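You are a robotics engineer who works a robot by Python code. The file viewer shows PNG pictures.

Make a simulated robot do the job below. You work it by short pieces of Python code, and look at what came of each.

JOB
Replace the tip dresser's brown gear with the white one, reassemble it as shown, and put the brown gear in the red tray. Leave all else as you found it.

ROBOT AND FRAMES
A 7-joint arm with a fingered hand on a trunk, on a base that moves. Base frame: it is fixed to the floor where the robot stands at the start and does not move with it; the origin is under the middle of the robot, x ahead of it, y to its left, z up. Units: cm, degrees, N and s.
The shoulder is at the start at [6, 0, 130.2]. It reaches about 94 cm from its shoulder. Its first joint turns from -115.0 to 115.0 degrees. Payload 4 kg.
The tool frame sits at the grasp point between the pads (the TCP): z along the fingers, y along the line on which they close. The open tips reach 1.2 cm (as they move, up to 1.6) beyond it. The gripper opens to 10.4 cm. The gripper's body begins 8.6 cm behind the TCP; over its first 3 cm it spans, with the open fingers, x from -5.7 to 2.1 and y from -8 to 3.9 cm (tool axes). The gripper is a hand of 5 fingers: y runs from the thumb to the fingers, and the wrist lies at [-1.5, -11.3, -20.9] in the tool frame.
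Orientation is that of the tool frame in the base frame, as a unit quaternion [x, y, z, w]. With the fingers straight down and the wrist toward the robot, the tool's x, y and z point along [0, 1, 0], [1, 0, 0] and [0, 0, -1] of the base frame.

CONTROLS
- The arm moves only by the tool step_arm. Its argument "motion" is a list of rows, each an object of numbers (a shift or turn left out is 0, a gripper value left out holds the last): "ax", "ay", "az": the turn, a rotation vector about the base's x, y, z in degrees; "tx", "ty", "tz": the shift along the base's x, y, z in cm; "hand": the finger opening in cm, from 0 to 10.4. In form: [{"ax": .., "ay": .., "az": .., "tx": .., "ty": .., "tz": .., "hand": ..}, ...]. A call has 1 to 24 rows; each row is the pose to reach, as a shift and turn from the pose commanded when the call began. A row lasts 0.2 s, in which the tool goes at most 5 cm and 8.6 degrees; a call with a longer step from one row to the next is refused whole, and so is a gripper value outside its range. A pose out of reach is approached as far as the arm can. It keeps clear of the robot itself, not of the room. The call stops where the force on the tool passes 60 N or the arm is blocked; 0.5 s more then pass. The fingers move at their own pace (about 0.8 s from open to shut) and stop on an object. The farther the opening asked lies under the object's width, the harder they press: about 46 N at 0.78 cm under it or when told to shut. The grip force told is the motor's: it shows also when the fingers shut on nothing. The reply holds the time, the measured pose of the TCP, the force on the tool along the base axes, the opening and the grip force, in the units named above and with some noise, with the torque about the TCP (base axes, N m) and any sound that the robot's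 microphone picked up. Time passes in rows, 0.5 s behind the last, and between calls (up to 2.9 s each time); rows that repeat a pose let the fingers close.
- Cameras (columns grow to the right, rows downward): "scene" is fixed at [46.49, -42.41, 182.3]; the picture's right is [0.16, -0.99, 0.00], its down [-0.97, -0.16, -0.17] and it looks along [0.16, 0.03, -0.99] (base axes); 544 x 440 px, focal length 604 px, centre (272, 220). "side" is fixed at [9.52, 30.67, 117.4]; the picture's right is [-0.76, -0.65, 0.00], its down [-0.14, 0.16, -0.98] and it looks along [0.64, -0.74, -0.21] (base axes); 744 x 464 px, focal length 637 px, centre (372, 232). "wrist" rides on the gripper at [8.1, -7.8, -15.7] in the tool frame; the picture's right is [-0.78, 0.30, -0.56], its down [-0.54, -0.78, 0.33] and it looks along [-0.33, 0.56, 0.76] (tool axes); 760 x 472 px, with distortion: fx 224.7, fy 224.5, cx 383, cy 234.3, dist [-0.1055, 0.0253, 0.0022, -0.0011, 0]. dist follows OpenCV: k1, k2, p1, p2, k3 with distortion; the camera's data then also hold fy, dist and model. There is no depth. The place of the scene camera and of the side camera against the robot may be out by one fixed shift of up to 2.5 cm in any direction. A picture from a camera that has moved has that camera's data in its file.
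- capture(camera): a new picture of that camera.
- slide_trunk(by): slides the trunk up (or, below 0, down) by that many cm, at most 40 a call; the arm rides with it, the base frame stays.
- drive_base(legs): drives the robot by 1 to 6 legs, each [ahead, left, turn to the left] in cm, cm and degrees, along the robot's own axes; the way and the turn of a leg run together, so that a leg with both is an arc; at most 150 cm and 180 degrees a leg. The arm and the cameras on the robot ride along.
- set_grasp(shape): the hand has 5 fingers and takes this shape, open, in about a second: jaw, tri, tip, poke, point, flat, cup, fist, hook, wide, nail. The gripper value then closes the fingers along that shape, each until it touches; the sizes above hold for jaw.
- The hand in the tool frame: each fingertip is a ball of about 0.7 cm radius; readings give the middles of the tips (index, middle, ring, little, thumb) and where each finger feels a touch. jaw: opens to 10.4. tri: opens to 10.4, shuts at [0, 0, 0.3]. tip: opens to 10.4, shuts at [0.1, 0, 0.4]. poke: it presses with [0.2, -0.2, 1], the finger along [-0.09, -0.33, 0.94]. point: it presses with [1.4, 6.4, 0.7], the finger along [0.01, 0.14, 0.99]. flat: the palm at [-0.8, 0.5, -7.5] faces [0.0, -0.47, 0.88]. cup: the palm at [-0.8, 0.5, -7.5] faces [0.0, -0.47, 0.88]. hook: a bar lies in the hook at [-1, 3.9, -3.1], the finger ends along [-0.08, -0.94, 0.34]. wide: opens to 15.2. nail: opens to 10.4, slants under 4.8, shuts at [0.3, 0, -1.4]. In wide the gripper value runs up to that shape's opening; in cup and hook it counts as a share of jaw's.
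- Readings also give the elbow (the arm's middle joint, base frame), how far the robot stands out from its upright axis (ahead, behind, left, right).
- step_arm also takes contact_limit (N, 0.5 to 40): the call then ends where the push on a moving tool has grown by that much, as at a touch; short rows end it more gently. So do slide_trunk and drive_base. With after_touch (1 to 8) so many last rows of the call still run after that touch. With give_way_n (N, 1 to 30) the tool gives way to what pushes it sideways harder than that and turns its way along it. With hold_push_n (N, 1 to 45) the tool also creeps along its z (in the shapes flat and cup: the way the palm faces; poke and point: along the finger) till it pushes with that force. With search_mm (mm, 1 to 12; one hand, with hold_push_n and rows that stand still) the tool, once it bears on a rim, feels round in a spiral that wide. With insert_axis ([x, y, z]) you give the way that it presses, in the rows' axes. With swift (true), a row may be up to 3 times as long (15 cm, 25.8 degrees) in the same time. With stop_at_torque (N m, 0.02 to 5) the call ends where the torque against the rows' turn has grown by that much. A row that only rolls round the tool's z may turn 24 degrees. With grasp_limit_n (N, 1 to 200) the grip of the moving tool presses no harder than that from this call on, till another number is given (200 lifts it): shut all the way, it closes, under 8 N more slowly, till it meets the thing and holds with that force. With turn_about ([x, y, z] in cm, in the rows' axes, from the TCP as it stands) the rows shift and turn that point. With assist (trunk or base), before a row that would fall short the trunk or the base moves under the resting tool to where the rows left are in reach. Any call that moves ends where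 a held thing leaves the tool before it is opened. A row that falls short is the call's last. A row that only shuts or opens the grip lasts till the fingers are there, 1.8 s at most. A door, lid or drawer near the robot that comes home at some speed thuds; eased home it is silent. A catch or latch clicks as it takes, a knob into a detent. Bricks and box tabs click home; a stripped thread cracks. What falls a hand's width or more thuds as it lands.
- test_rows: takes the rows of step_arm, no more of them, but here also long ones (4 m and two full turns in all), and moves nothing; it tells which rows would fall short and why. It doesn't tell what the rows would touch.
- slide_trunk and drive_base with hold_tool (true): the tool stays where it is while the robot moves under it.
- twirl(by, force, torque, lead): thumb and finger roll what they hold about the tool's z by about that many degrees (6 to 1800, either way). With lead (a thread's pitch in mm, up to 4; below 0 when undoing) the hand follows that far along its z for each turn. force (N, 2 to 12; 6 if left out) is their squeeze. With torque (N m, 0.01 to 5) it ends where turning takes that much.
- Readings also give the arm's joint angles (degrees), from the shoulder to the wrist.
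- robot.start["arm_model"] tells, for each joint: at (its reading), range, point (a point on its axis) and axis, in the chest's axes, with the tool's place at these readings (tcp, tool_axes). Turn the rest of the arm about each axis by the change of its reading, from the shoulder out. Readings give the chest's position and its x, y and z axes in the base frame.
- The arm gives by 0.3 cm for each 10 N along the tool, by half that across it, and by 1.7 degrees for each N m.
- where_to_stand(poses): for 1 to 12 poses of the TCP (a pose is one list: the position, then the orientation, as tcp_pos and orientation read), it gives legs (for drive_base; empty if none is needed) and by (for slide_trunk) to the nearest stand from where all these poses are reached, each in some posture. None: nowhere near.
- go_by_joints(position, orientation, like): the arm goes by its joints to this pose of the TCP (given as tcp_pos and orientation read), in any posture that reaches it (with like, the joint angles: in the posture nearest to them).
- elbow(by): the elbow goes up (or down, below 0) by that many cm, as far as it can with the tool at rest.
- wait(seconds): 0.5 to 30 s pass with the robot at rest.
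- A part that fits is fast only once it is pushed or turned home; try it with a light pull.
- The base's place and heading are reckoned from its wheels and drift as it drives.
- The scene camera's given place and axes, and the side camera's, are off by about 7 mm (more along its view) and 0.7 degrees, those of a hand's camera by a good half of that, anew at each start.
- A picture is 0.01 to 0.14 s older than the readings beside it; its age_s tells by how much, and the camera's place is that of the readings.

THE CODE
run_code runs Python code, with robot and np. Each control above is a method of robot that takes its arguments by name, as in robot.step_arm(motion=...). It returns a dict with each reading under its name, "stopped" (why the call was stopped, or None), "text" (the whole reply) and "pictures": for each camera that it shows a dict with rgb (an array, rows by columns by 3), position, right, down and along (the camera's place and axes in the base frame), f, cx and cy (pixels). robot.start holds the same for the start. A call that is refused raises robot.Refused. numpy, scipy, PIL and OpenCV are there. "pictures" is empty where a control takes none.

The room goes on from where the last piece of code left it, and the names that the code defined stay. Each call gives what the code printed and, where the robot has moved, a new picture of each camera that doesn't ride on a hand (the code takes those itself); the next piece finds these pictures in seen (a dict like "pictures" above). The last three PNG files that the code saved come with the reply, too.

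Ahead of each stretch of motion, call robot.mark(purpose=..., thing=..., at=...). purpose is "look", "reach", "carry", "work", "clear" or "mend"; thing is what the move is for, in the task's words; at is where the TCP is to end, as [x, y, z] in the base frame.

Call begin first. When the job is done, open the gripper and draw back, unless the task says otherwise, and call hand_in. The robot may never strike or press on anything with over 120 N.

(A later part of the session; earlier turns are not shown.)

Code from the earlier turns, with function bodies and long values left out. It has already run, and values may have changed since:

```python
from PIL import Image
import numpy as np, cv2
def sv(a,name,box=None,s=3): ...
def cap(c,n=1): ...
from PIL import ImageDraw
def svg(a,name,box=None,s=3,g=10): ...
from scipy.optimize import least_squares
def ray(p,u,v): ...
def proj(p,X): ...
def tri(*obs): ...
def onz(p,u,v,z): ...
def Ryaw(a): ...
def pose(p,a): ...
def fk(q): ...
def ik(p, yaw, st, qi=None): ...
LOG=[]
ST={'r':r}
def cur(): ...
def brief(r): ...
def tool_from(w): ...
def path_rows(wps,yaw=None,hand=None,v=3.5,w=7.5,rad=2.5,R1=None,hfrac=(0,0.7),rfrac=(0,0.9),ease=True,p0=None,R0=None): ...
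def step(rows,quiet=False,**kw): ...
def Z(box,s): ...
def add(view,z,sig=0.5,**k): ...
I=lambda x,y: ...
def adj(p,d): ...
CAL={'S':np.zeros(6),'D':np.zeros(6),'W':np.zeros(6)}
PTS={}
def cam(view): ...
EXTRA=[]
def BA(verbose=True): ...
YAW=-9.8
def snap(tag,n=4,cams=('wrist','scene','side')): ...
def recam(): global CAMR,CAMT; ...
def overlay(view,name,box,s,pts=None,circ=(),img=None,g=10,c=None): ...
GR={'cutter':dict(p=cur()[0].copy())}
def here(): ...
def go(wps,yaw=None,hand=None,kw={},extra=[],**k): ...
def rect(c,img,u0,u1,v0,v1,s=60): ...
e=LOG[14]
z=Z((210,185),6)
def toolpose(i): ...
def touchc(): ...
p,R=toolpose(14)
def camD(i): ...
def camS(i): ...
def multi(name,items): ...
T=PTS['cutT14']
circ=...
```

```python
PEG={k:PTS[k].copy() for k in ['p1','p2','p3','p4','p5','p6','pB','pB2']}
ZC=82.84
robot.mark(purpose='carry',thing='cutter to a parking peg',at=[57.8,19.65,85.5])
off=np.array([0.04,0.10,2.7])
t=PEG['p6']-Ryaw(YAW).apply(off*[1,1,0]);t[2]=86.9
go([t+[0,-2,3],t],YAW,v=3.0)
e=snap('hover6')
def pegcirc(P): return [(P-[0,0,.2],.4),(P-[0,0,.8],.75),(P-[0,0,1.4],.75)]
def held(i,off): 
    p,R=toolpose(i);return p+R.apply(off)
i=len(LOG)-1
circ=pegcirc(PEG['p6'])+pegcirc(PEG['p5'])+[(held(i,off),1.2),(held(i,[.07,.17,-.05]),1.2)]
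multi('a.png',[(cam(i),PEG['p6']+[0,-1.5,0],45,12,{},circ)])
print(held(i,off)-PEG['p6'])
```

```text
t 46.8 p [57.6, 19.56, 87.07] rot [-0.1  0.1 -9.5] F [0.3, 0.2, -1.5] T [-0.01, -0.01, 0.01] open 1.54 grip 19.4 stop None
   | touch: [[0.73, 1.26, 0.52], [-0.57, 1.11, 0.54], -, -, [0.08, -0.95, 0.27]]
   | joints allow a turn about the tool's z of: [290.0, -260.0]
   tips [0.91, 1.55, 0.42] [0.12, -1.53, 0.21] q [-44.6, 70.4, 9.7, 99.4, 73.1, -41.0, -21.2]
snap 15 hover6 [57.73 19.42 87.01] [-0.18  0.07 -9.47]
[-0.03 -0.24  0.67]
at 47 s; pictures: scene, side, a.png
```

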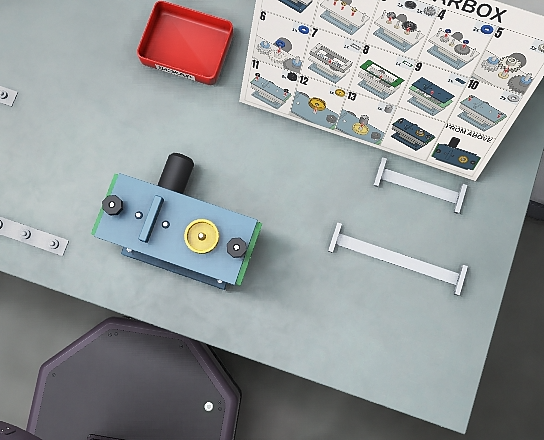

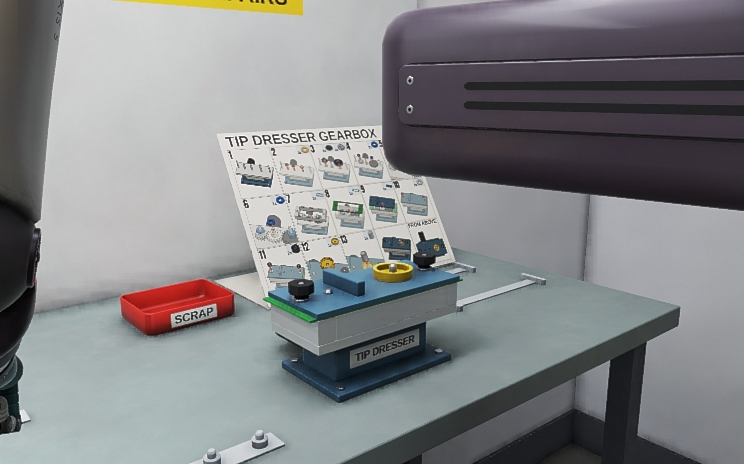

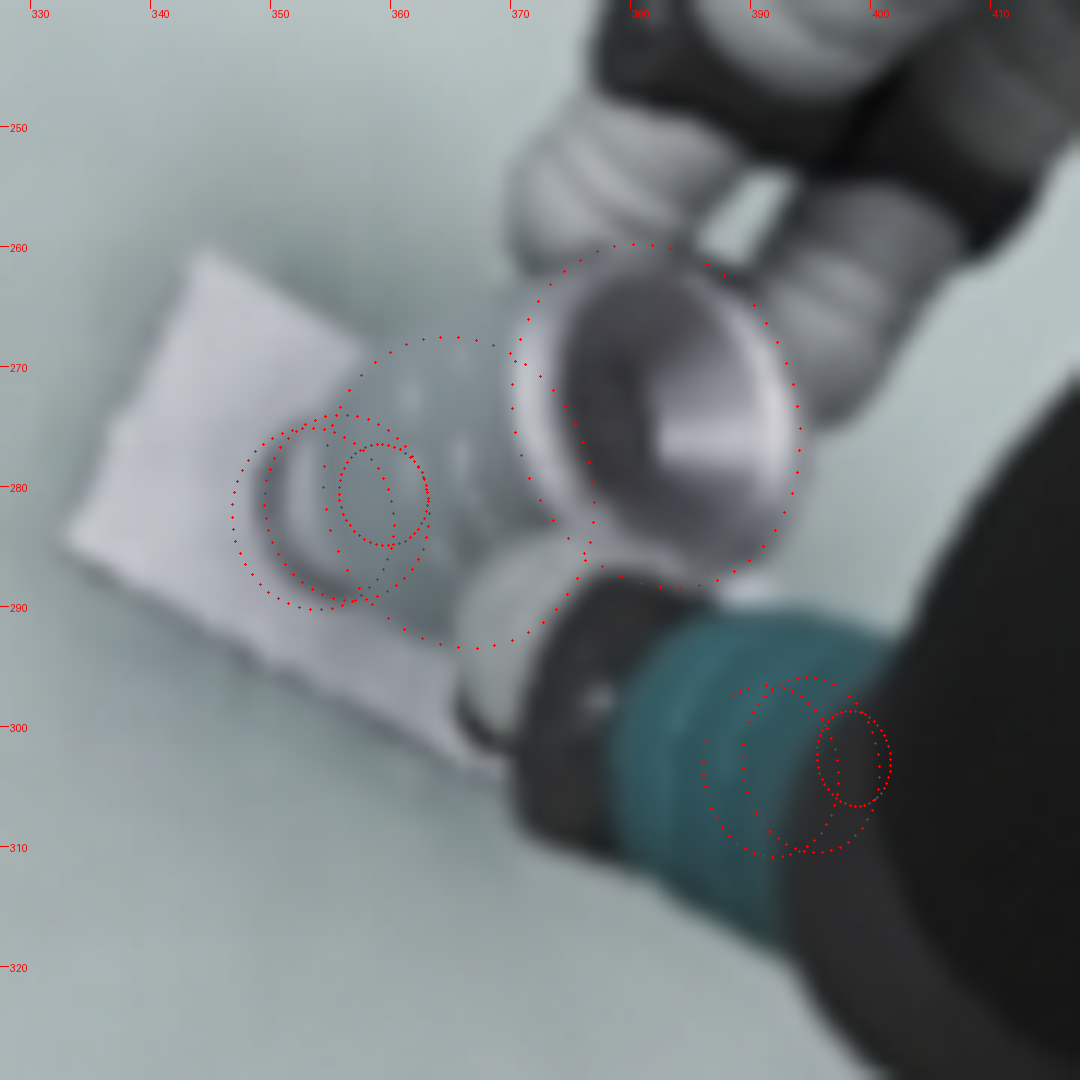

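```python
c=cam(15);P=PEG['p6']-[0,0,.8];uv=proj(c,P);dd=onz(c,uv[0]+1.7,uv[1]-.2,P[2])-P;print(dd)
d=(PEG['p6']+dd-held(15,off));print(d)
rows=[dict(tx=d[0],ty=d[1],tz=-.3)]+[dict(tx=d[0],ty=d[1],tz=-z_) for z_ in (.6,.9,1.2,1.45,1.65,1.8)]
r=step(rows,contact_limit=2.5)
e=snap('seat6',cams=('wrist',));i=len(LOG)-1
circ=pegcirc(PEG['p6'])+[(held(i,off),1.2),(held(i,[.07,.17,-.05]),1.2)]
multi('a.png',[(cam(i),PEG['p6']+[0,-1.5,0],45,12,{},circ)])
```

```text
[ 0.08 -0.17  0.  ]
[ 0.11  0.06 -0.67]
t 48.6 p [57.92, 19.6, 85.64] rot [-0.1 -0.1 -9.4] F [0.2, -0.1, 1.6] T [-0.01, 0.0, -0.01] open 1.53 grip 19.1 stop stopped in row 7: the force on the tool changed by as much as was asked; the commanded pose now lies on the row's line, as far along as the tool got
   | touch: [[0.63, 1.22, 0.4], [-0.61, 1.08, 0.62], -, -, [-0.02, -1.07, 0.39]]
   | joints allow a turn about the tool's z of: [290.0, -260.0]
   | stopped in row 7: the force on the tool changed by as much as was asked; the commanded pose now lies on the row's line, as far along as the tool got
   tips [0.79, 1.5, 0.47] [0.07, -1.58, 0.22] q [-44.6, 72.7, 9.5, 97.5, 72.2, -40.9, -20.6]
snap 16 seat6 [58.01 19.61 85.54] [-0.17  0.07 -9.43]
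at 49 s; pictures: scene, side, a.png
```

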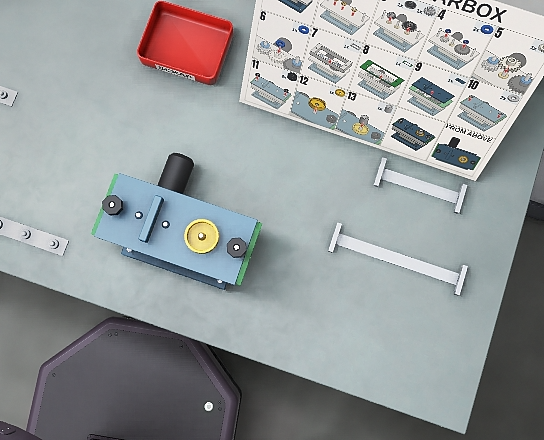

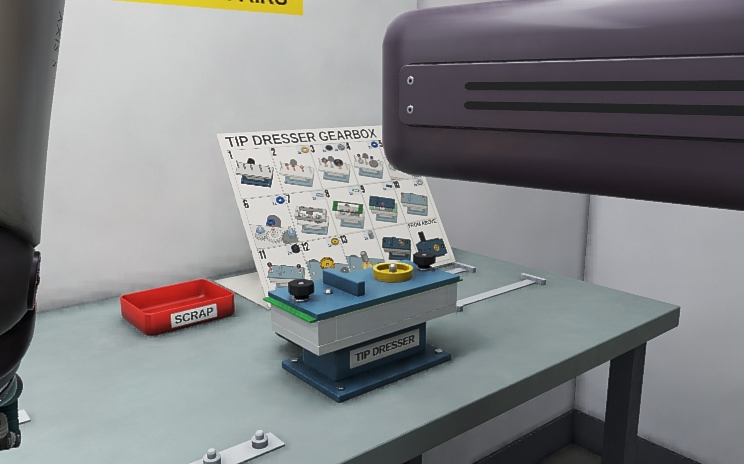

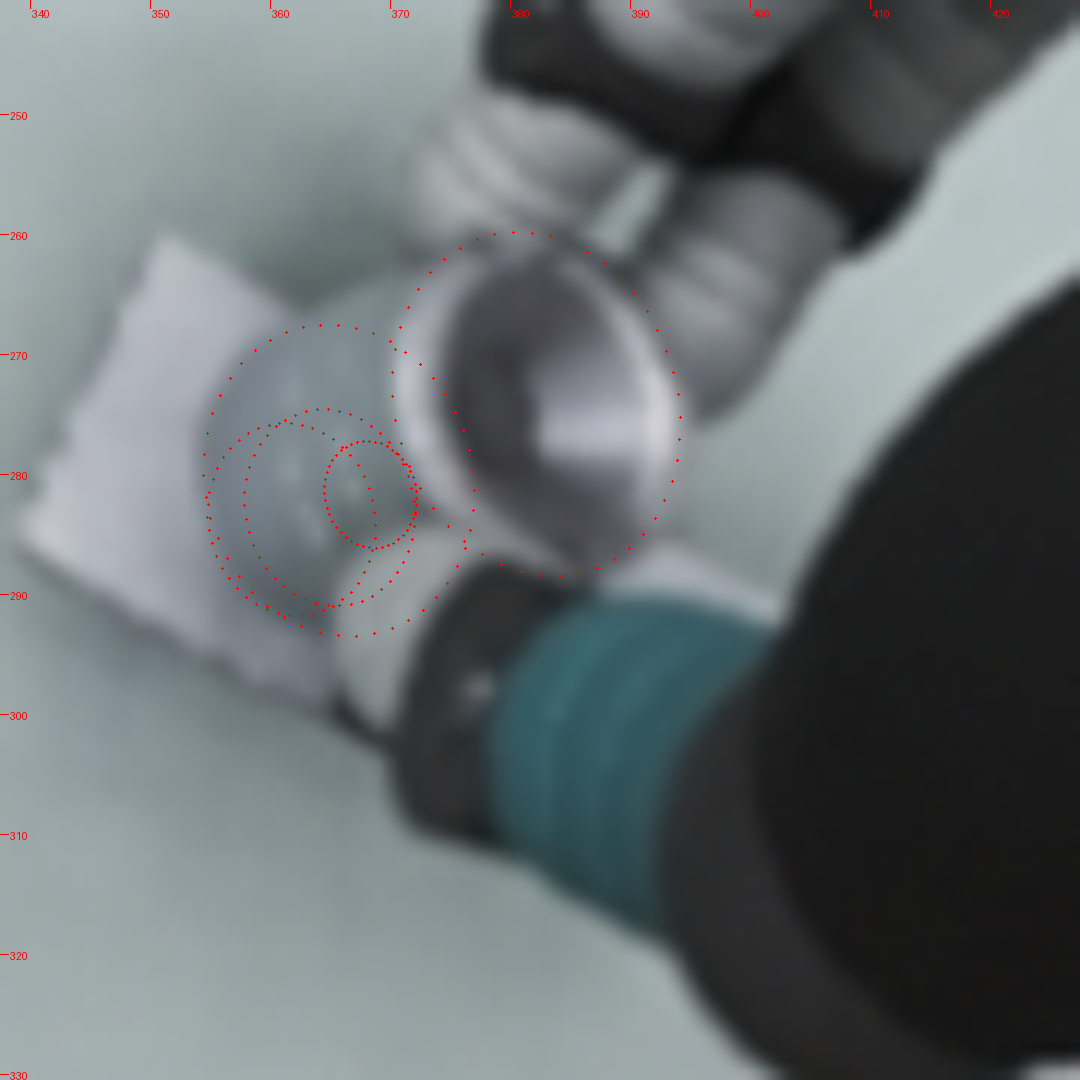

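```python
PARK={'cutter':dict(p=here()[0],yaw=-9.5)}
robot.mark(purpose='clear',thing='cutter on its peg',at=[57.95,19.6,89])
step([dict(hand=2.6),dict(hand=3.4),dict(hand=3.6,tz=.8),dict(hand=3.8,tz=2.5)],quiet=True)
snap('cutparked',cams=('wrist',))
robot.mark(purpose='reach',thing='yellow dish',at=[57.33,-30.0,93.85])
p,R=here()
S3=np.array([57.37,-30.12,0])
go([p+[0,-2,5],[58,-10,99.5],[57.35,-30.0,99],[57.35,-30.0,96.3]],YAW,6.6,v=4.5,rad=4)
e=snap('overdish');i=len(LOG)-1
circ=[(S3+[0,0,93.88],2.5),(S3+[0,0,92.67],2.5),(S3+[0,0,94.2],.45)]
multi('a.png',[(cam(i),S3+[0,0,93.5],45,8,{},circ),(camD(i),S3+[0,0,93.5],45,8,{},circ)])
svg(LOG[i-1]['wrist']['rgb'],'b.png',(300,230,420,330),6)
```

```text
snap 17 cutparked [57.89 19.68 88.  ] [-0.1   0.03 -9.49]
t 55.4 p [57.18, -29.95, 96.49] rot [ 0.   0.  -9.8] F [0.0, 0.4, -0.4] T [0.02, -0.03, -0.03] open 6.53 grip 0.0 stop None
   | joints allow a turn about the tool's z of: [60.0, -320.0]
   tips [0.9, 4.01, 0.42] [0.05, -4.04, 0.29] q [35.3, 51.0, -2.0, 125.8, -30.7, -35.0, 4.9]
snap 18 overdish [ 57.24 -30.03  96.39] [-0.12  0.04 -9.79]
at 55 s; pictures: scene, side, a.png, b.png
```

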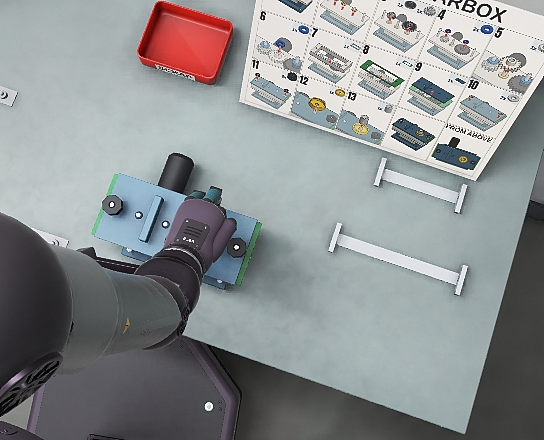

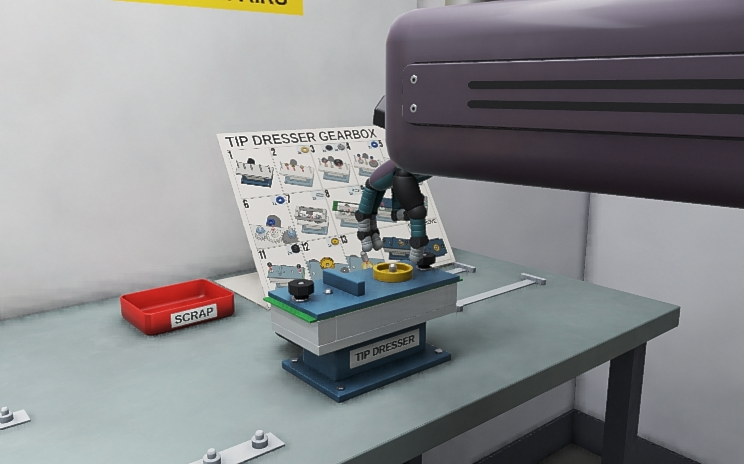

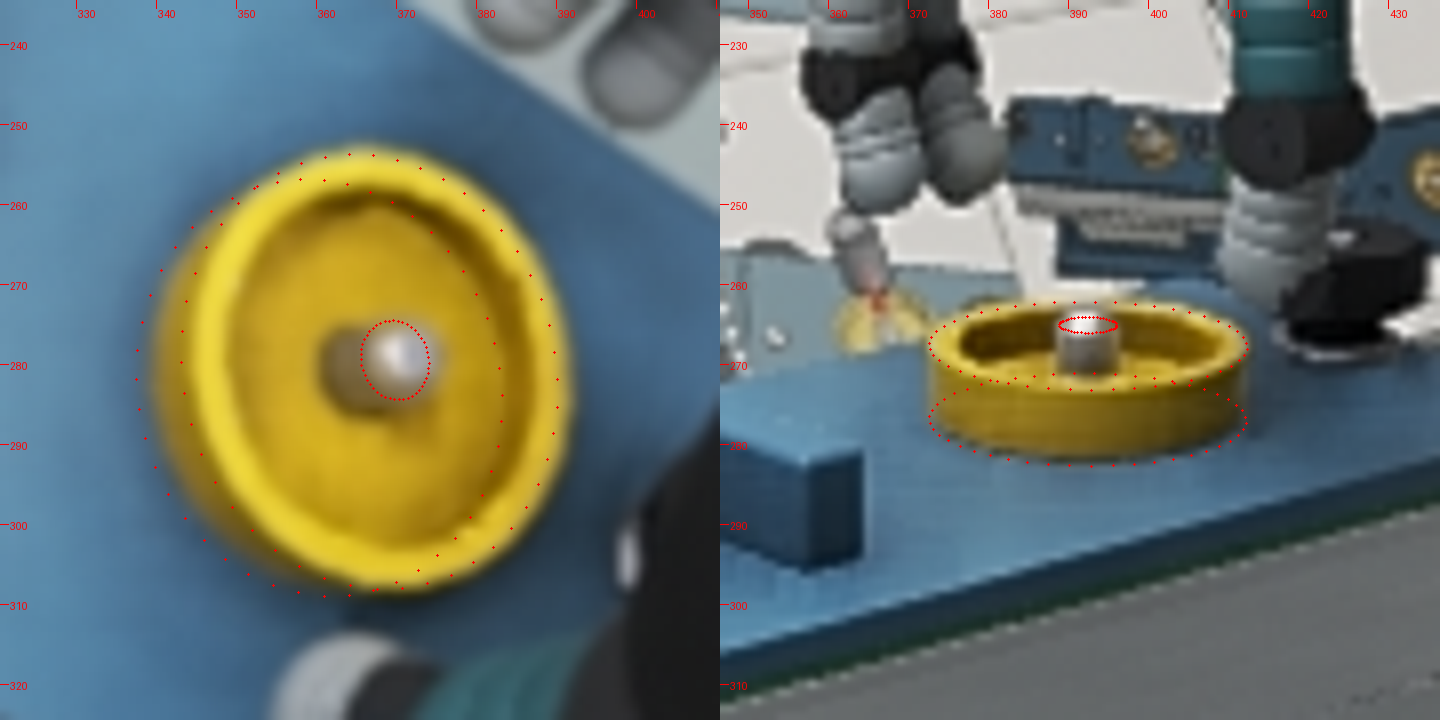

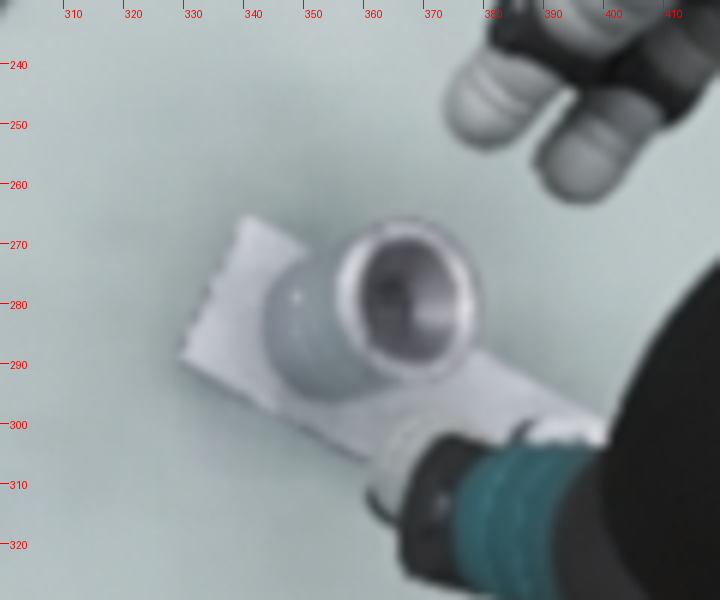

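```python
go([[57.35,-30.08,93.9]],YAW,6.4,v=1.5,extra=[{'hand':4.1},{},{}],kw=dict(grasp_limit_n=15))
print(ST['r']['fingertips'])
e=snap('dishgrip');GR['dish']=dict(p=here()[0])
robot.mark(purpose='carry',thing='yellow dish to a parking peg',at=[57.0,14.7,84.0])
r=step([dict(tz=z_) for z_ in (.2,.5,.9,1.4,1.9,2.4,2.8)],contact_limit=5)
e=snap('dishlift');i=len(LOG)-1
multi('a.png',[(cam(i-1),S3+[0,0,93.5],45,8,{},[]),(cam(i),S3+[0,0,96],45,8,{},[])])
multi('b.png',[(camD(i),S3+[0,0,95],45,10,{},[])])
```

```text
t 57.9 p [57.38, -29.95, 93.85] rot [ 0.   0.  -9.8] F [-0.6, 1.9, 2.7] T [0.0, 0.02, -0.03] open 3.75 grip 0.7 stop None
   | mean force: [-1.31, 1.09, 2.11]
   | touch: [[1.0, 2.39, 0.7], [-0.82, 2.42, 0.49], -, -, [0.23, -2.59, 0.54]]
   | joints allow a turn about the tool's z of: [70.0, -320.0]
   tips [0.82, 2.63, 0.4] [0.18, -2.6, 0.28] q [34.6, 56.2, -2.5, 123.3, -28.9, -37.5, 3.5]
[[0.82, 2.63, 0.4], [-0.82, 2.79, 0.44], [-2.52, -0.66, -6.4], [-3.63, -0.81, -6.92], [0.18, -2.6, 0.28]]
snap 19 dishgrip [ 57.54 -30.01  93.82] [-0.01 -0.   -9.8 ]
t 59.7 p [57.5, -30.14, 96.72] rot [  0.   0. -10.] F [0.1, 0.1, -0.4] T [-0.04, 0.01, -0.02] open 3.74 grip 0.8 stop None
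   | touch: [[0.67, 2.18, 0.4], [-0.76, 2.35, 0.4], -, -, [-0.01, -2.35, 0.33]]
   | joints allow a turn about the tool's z of: [60.0, -320.0]
   tips [0.77, 2.55, 0.4] [0.0, -2.69, 0.3] q [35.5, 50.5, -1.7, 125.6, -30.9, -34.3, 5.3]
snap 20 dishlift [ 57.5 -30.1  96.5] [ 0.03  0.03 -9.9 ]
at 60 s; pictures: scene, side, a.png, b.png
```

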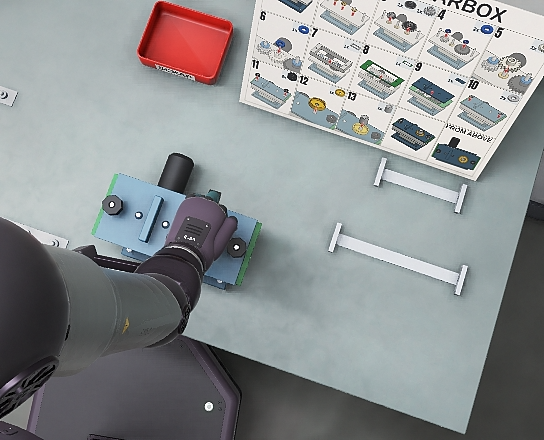

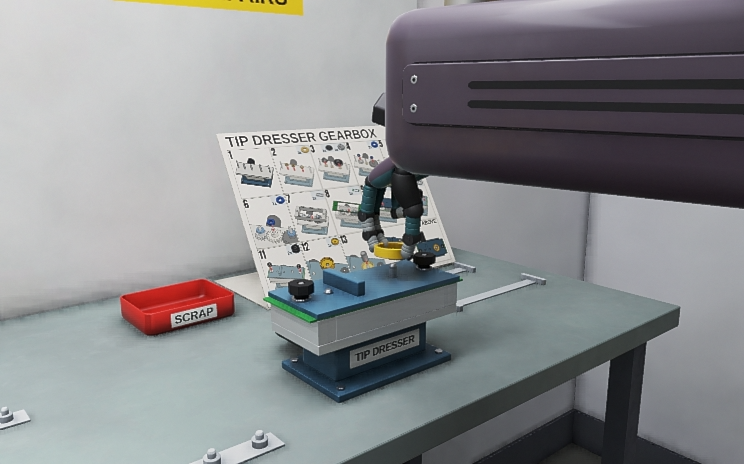

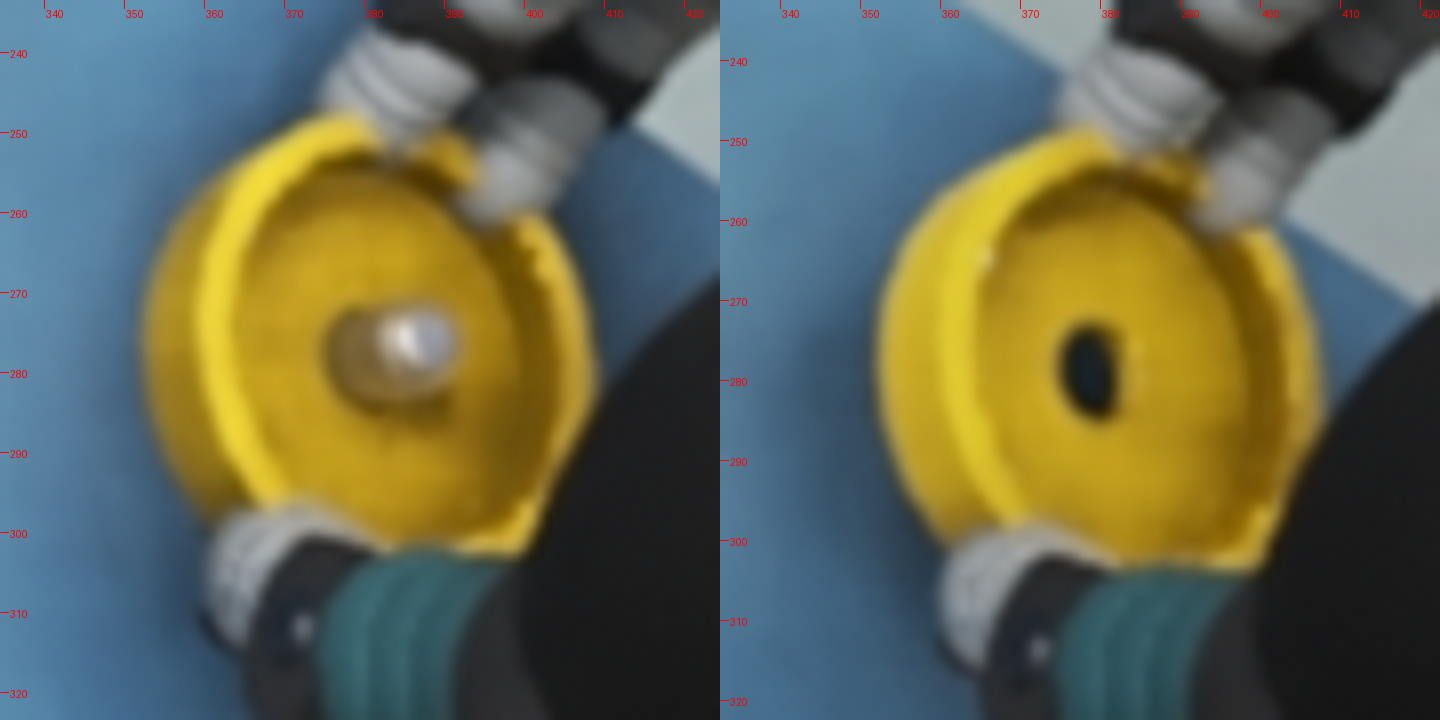

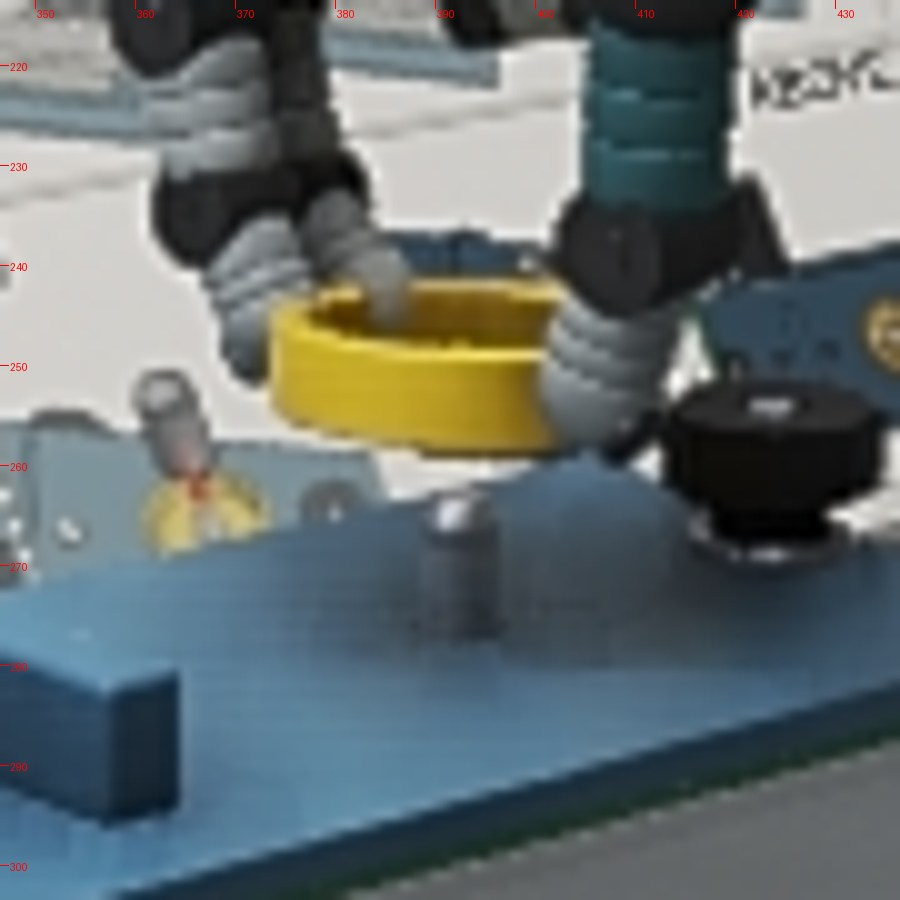

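```python
from scipy.ndimage import map_coordinates, gaussian_filter
def circ3(C,r,n=(0,0,1),t=None):
    n=np.array(n,float);n/=np.linalg.norm(n);a=np.cross([0,1,0],n);a/=np.linalg.norm(a);b=np.cross(n,a)
    if t is None:t=np.linspace(0,2*np.pi,60,endpoint=False)
    return np.array(C)+r*(np.cos(t)[:,None]*a+np.sin(t)[:,None]*b)
def overlay(view,name,box,s,pts=None,circ=(),img=None,g=10,c=None):
    c=c or cam(view); svg(c['rgb'] if img is None else img,name,box,s,g); im=Image.open(name); d=ImageDraw.Draw(im)
    f=lambda uv:((uv[...,0]-int(box[0])+.5)*s,(uv[...,1]-int(box[1])+.5)*s)
    for n,X in (pts or {}).items():
        x,y=f(proj(c,X)); d.ellipse([x-2,y-2,x+2,y+2],fill=(255,0,255)); d.text((x+4,y),n,fill=(255,0,255))
    for k in circ:
        x,y=f(proj(c,circ3(*k) if isinstance(k,tuple) else k))
        for a,b in zip(x,y): d.ellipse([a-1,b-1,a+1,b+1],fill=(255,0,0))
    im.save(name)
def fitdisc(obs,C,r,h,free=(0,1,2,3,4),n0=(0,0),tiltsig=6,prior=None):
    # obs: list of (cam, level(0 top,1 bottom), [(u,v)...]) points on the outer edge circles
    x0=np.r_[C,n0,r,h].astype(float);free=list(free)
    def mk(y):
        x=x0.copy();x[free]=y;n=np.array([np.tan(np.radians(x[3])),np.tan(np.radians(x[4])),1]);n/=np.linalg.norm(n);return x,n
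    tt=np.linspace(0,2*np.pi,721)
    def f(y):
        x,n=mk(y);res=[]
        for c,l,uv in obs:
            q=proj(c,circ3(x[:3]-l*x[6]*n,x[5],n,tt));cen=q.mean(0)
            for w in uv:
                dd=np.linalg.norm(q-w,axis=1);j=min(np.argmin(dd),719);t=q[j+1]-q[j];t/=np.linalg.norm(t);res.append(np.cross(t,np.array(w)-q[j])/0.5)
        res+=list(x[3:5]/tiltsig)
        if prior is not None: res+=list(prior(x))
        return np.array(res)
    s=least_squares(f,x0[free],diff_step=None,x_scale=0.1);x,n=mk(s.x);print('fit',x,'rms px',0.5*np.sqrt(np.mean(s.fun**2)));return x,n
i=20;cw,cd=cam(i),camD(i)
u,v=proj(cw,S3+[0,0,96]);zw=Z((int(u-45)-90,int(v-45)),8)
u,v=proj(cd,S3+[0,0,95]);zd=Z((int(u-45),int(v-45)),10)
obs=[(cw,0,[zw(*a) for a in [(941,300),(960,220),(1010,155),(1085,128),(1280,232),(1315,310),(1326,400),(960,440),(985,500)]]),
(cw,1,[zw(*a) for a in [(876,350),(890,265),(890,450),(930,520)]]),
(cd,0,[zd(*a) for a in [(271,318),(330,284),(450,279),(530,283),(400,357),(500,364),(320,345)]]),(cd,1,[zd(*a) for a in [(272,405),(330,436),(420,450),(520,459)]])]
x,n=fitdisc(obs,[57.5,-30.1,96.6],2.5,1.2)
p,R=toolpose(i);offD=R.inv().apply(x[:3]-1.0*n-p);print(offD,R.inv().apply(n))
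circ=[(x[:3],2.5,n),(x[:3]-1.2*n,2.5,n),(x[:3]-.7*n,.52,n),(x[:3]-1.2*n,.52,n)]
multi('a.png',[(cw,x[:3],40,9,{},circ),(cd,x[:3],40,9,{},circ)])
```

```text
fit [ 57.46 -30.32  96.72   0.68  -2.5    2.5    1.2 ] rms px 0.30068621782644495
[-0.18 -0.02  0.77] [-0.04  0.02 -1.  ]
at 60 s; pictures: a.png
```

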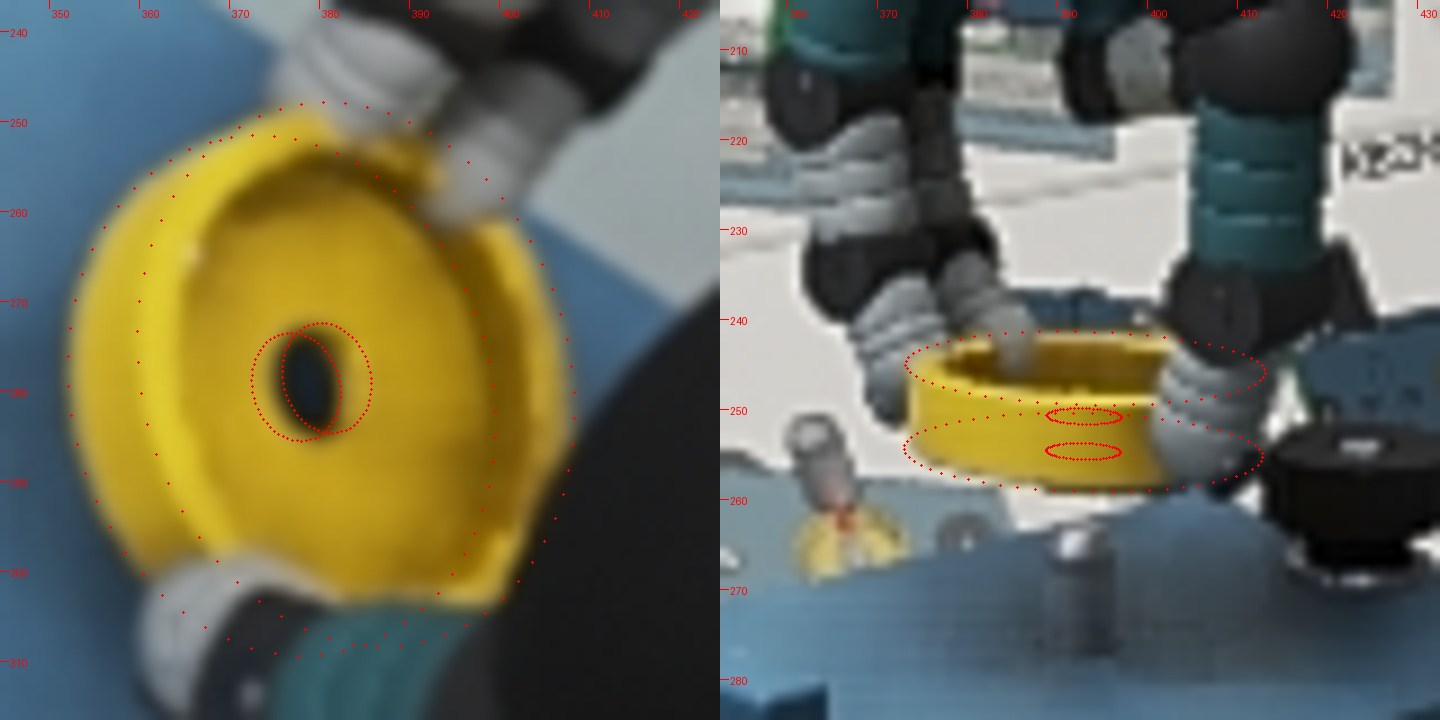

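```python
offD=np.array([-0.15,0,1.0])
PEG['p6'][:2]=[57.95,19.55]
for j,k in enumerate(['p1','p2','p3','p4','p5']): 
    PEG[k][:2]=PEG['p1'][:2]+(PEG['p6'][:2]-PEG['p1'][:2])*j/5
print(PEG)
t=PEG['p5']-Ryaw(YAW).apply(offD*[1,1,0]);t[2]=85.5
p,R=here()
go([p+[0,0,2.5],[57.5,-10,99],t+[0,-1.5,5],t],YAW,v=3.4,rad=4)
e=snap('hover5',cams=('wrist',));i=len(LOG)-1
circ=pegcirc(PEG['p5'])+pegcirc(PEG['p6'])[:0]+[(held(i,offD),.52),(held(i,offD-[0,0,1.2]),2.45),(PEG['p6']+[0,0,1.9],1.2)]
multi('a.png',[(cam(i),PEG['p5']+[0,1,0],55,10,{},circ)])
print(held(i,offD)-PEG['p5'])
```

```text
{'p1': array([53.65, -5.05, 83.64]), 'p2': array([54.51, -0.13, 83.66]), 'p3': array([55.37,  4.79, 83.64]), 'p4': array([56.23,  9.71, 83.64]), 'p5': array([57.09, 14.63, 83.64]), 'p6': array([57.95, 19.55, 83.64]), 'pB': array([77.36,  9.2 , 83.65]), 'pB2': array([78.41, 15.16, 83.64])}
t 65.0 p [57.17, 14.8, 85.52] rot [-0.2  0.  -9.8] F [0.6, -0.1, -1.2] T [0.01, 0.03, 0.01] open 3.74 grip 1.4 stop None
   | touch: [[0.74, 2.18, 0.37], [-0.75, 2.36, 0.37], -, -, [0.03, -2.38, 0.26]]
   | joints allow a turn about the tool's z of: [290.0, -90.0]
   tips [0.77, 2.55, 0.4] [0.0, -2.69, 0.3] q [-39.4, 72.3, 10.6, 104.8, 61.7, -43.8, -12.5]
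snap 21 hover5 [57.11 14.76 85.57] [-0.03  0.05 -9.86]
[-0.01 -0.02  0.93]
at 65 s; pictures: scene, side, a.png
```

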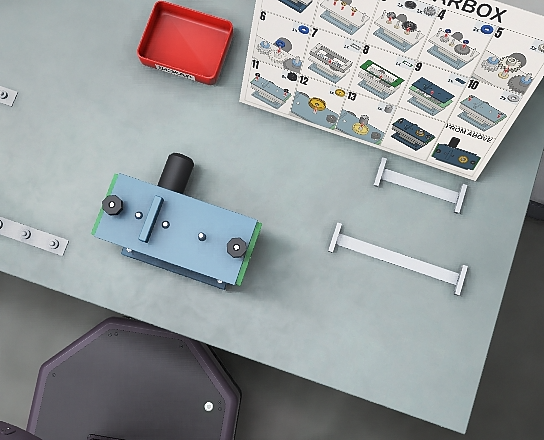

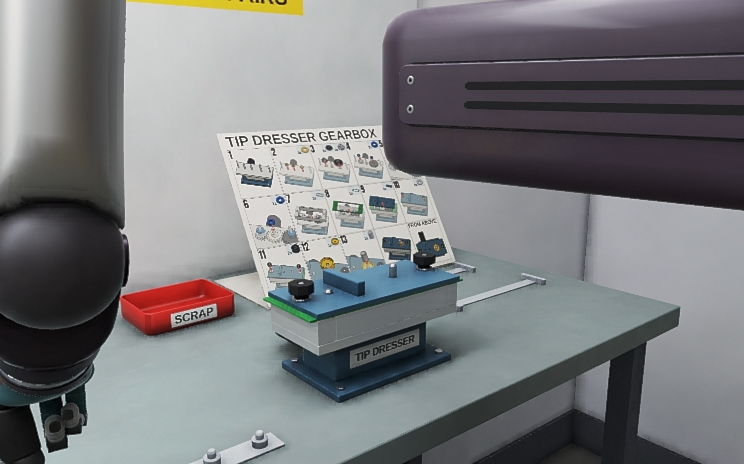

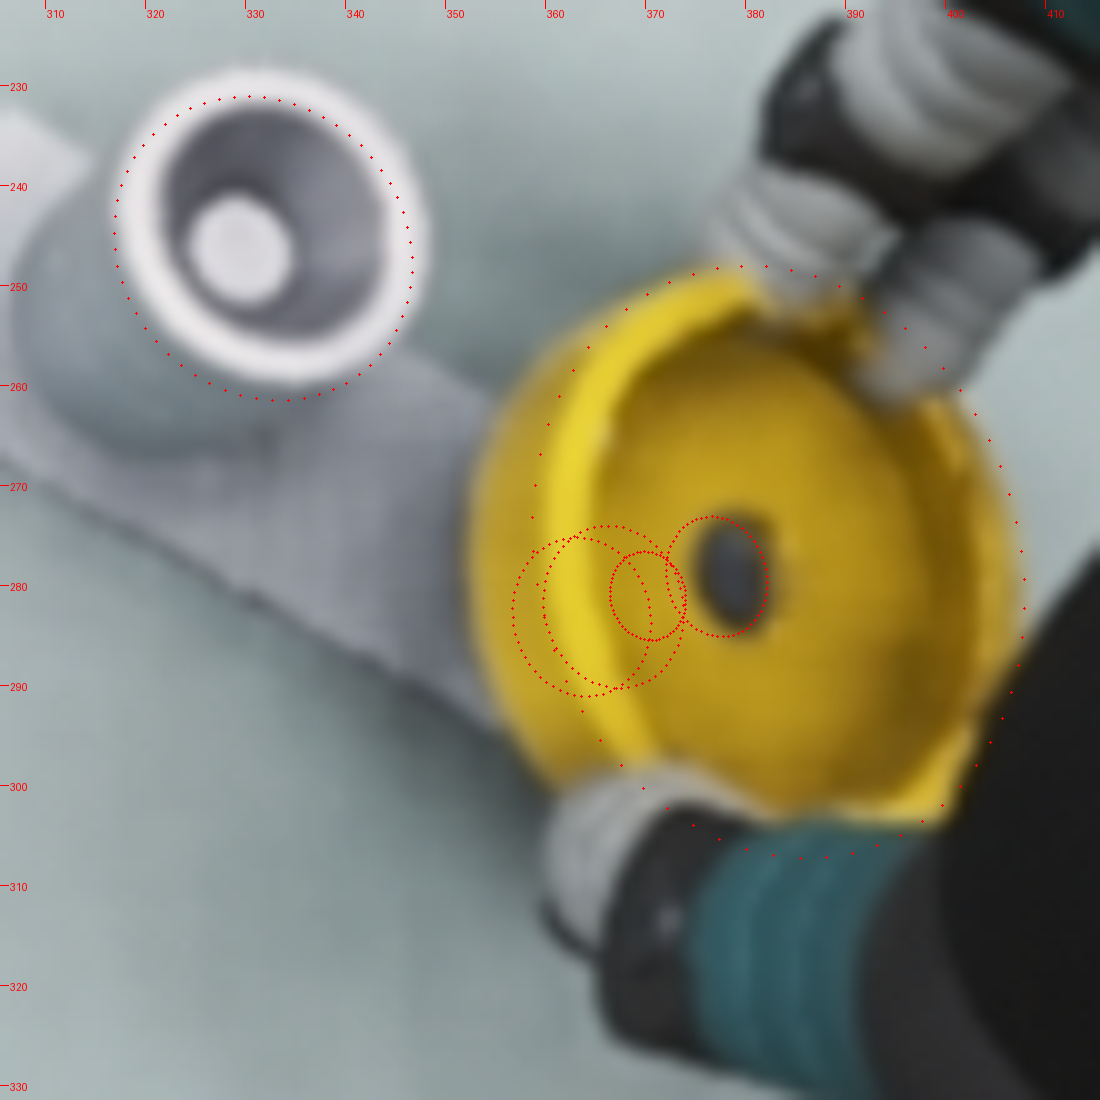

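```python
rows=[dict(tx=.05,tz=-z_) for z_ in (.4,.8,1.1,1.35,1.55,1.7)]
r=step(rows,contact_limit=2)
e=snap('seat5',cams=('wrist',));i=len(LOG)-1
circ=pegcirc(PEG['p5'])[:1]+[(held(i,offD),.52),(held(i,offD-[0,0,1.2]),2.45)]
multi('a.png',[(cam(i),PEG['p5']+[0,1,0],55,10,{},circ)])
```

```text
t 66.6 p [57.22, 14.72, 83.88] rot [ -0.2   0.  -10. ] F [0.0, 1.2, 1.6] T [-0.05, 0.0, 0.0] open 3.76 grip 0.3 stop None
   | touch: [[0.69, 2.15, 0.47], [-0.81, 2.39, 0.4], -, -, [-0.04, -2.48, 0.3]]
   | joints allow a turn about the tool's z of: [290.0, -90.0]
   tips [0.77, 2.55, 0.4] [0.0, -2.69, 0.3] q [-39.4, 75.1, 10.3, 102.9, 60.4, -44.1, -11.3]
snap 22 seat5 [57.09 14.71 83.83] [-0.12  0.02 -9.88]
at 67 s; pictures: scene, side, a.png
```

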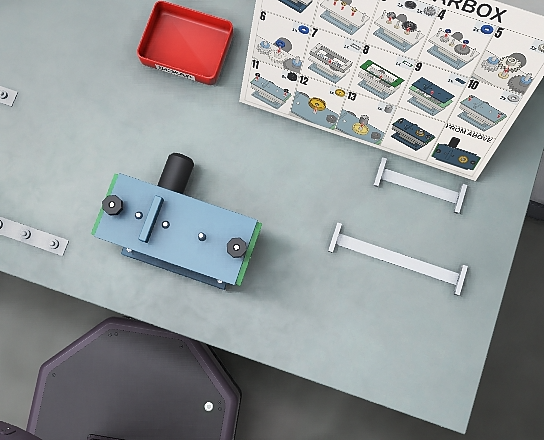

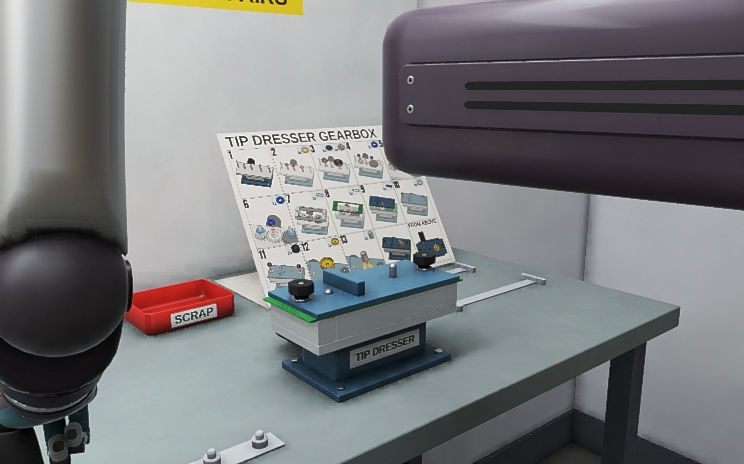

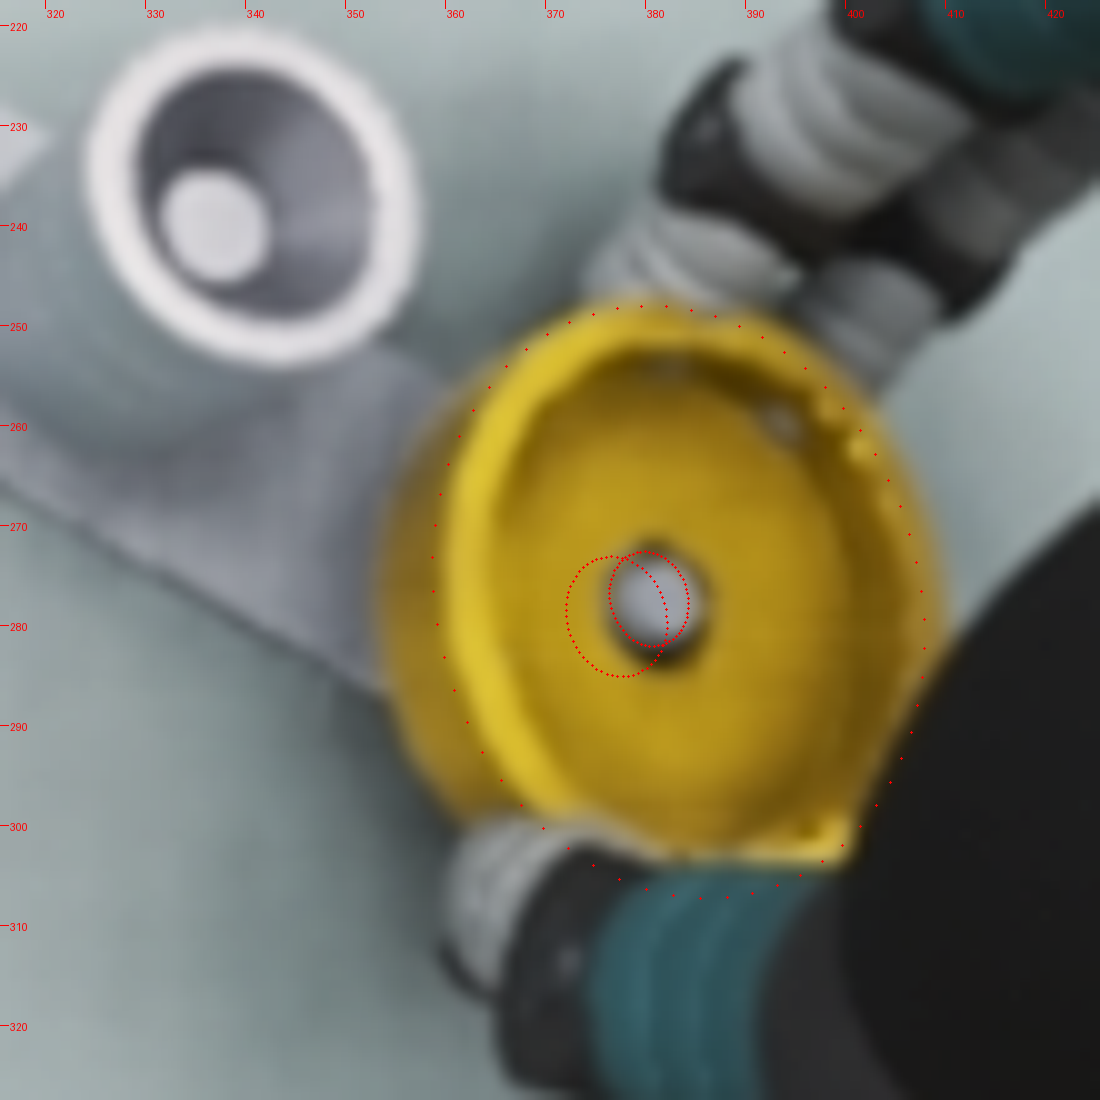

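```python
PARK['dish']=dict(p=here()[0],yaw=YAW)
robot.mark(purpose='clear',thing='yellow dish on its peg',at=[57.15,14.7,87])
step([dict(hand=5.2),dict(hand=6.2),dict(hand=6.4,tz=.8),dict(hand=6.4,tz=2.5)],quiet=True)
snap('dishparked',cams=('wrist',))
KL=np.array([59.78,-16.65,0]);KR=np.array([56.53,-35.55,0])
robot.mark(purpose='reach',thing='left knob',at=[59.78,-16.65,94.4])
p,R=here()
go([p+[0,-1,5],[59,-6,98.5],KL+[0,0,98.5]],YAW,v=4.5,rad=4)
def shape(s):
    r=robot.set_grasp(shape=s);ST['r']=r;ST['hand']=10.4 if s!='wide' else 15.2;return r
shape('tip')
go([KL+[0,0,96.6]],YAW,4.6,v=0.7,hfrac=(0,1))
e=snap('overKL');i=len(LOG)-1
def knobcirc(K,dz=0): return [(K+[0,0,94.62+dz],1.5),(K+[0,0,93.5+dz],1.5),(K+[0,0,94.62],.45),(K+[0,0,92.95],1.1),(K+[0,0,92.67],1.1)]
multi('a.png',[(cam(i),KL+[0,0,94],32,11,{},knobcirc(KL)),(camD(i),KL+[0,0,94],32,11,{},knobcirc(KL))])
svg(LOG[i-1]['wrist']['rgb'],'b.png',(290,220,420,330),6)
```

```text
snap 23 dishparked [57.23 14.71 86.32] [-0.08  0.08 -9.81]
t 72.4 p [59.9, -16.73, 98.43] rot [  0.   0. -10.] F [0.1, 0.8, -0.4] T [-0.01, 0.01, -0.05] open 6.4 grip 0.0 stop None
   | joints allow a turn about the tool's z of: [340.0, -50.0]
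   tips [0.87, 3.89, 0.42] [0.08, -3.92, 0.25] q [10.4, 46.6, 0.7, 132.3, 0.7, -35.9, -0.9]
t 74.8 p [59.64, -16.62, 96.57] rot [ 0.   0.  -9.8] F [-0.6, -0.3, 0.3] T [-0.02, 0.03, 0.01] open 4.78 grip 0.2 stop None
   | joints allow a turn about the tool's z of: [340.0, -50.0]
   tips [-0.02, 3.05, 0.41] [0.04, -3.22, 0.24] q [10.3, 50.5, 0.7, 131.1, 0.7, -38.7, -0.9]
snap 24 overKL [ 59.64 -16.58  96.7 ] [-0.01  0.06 -9.94]
at 75 s; pictures: scene, side, a.png, b.png
```

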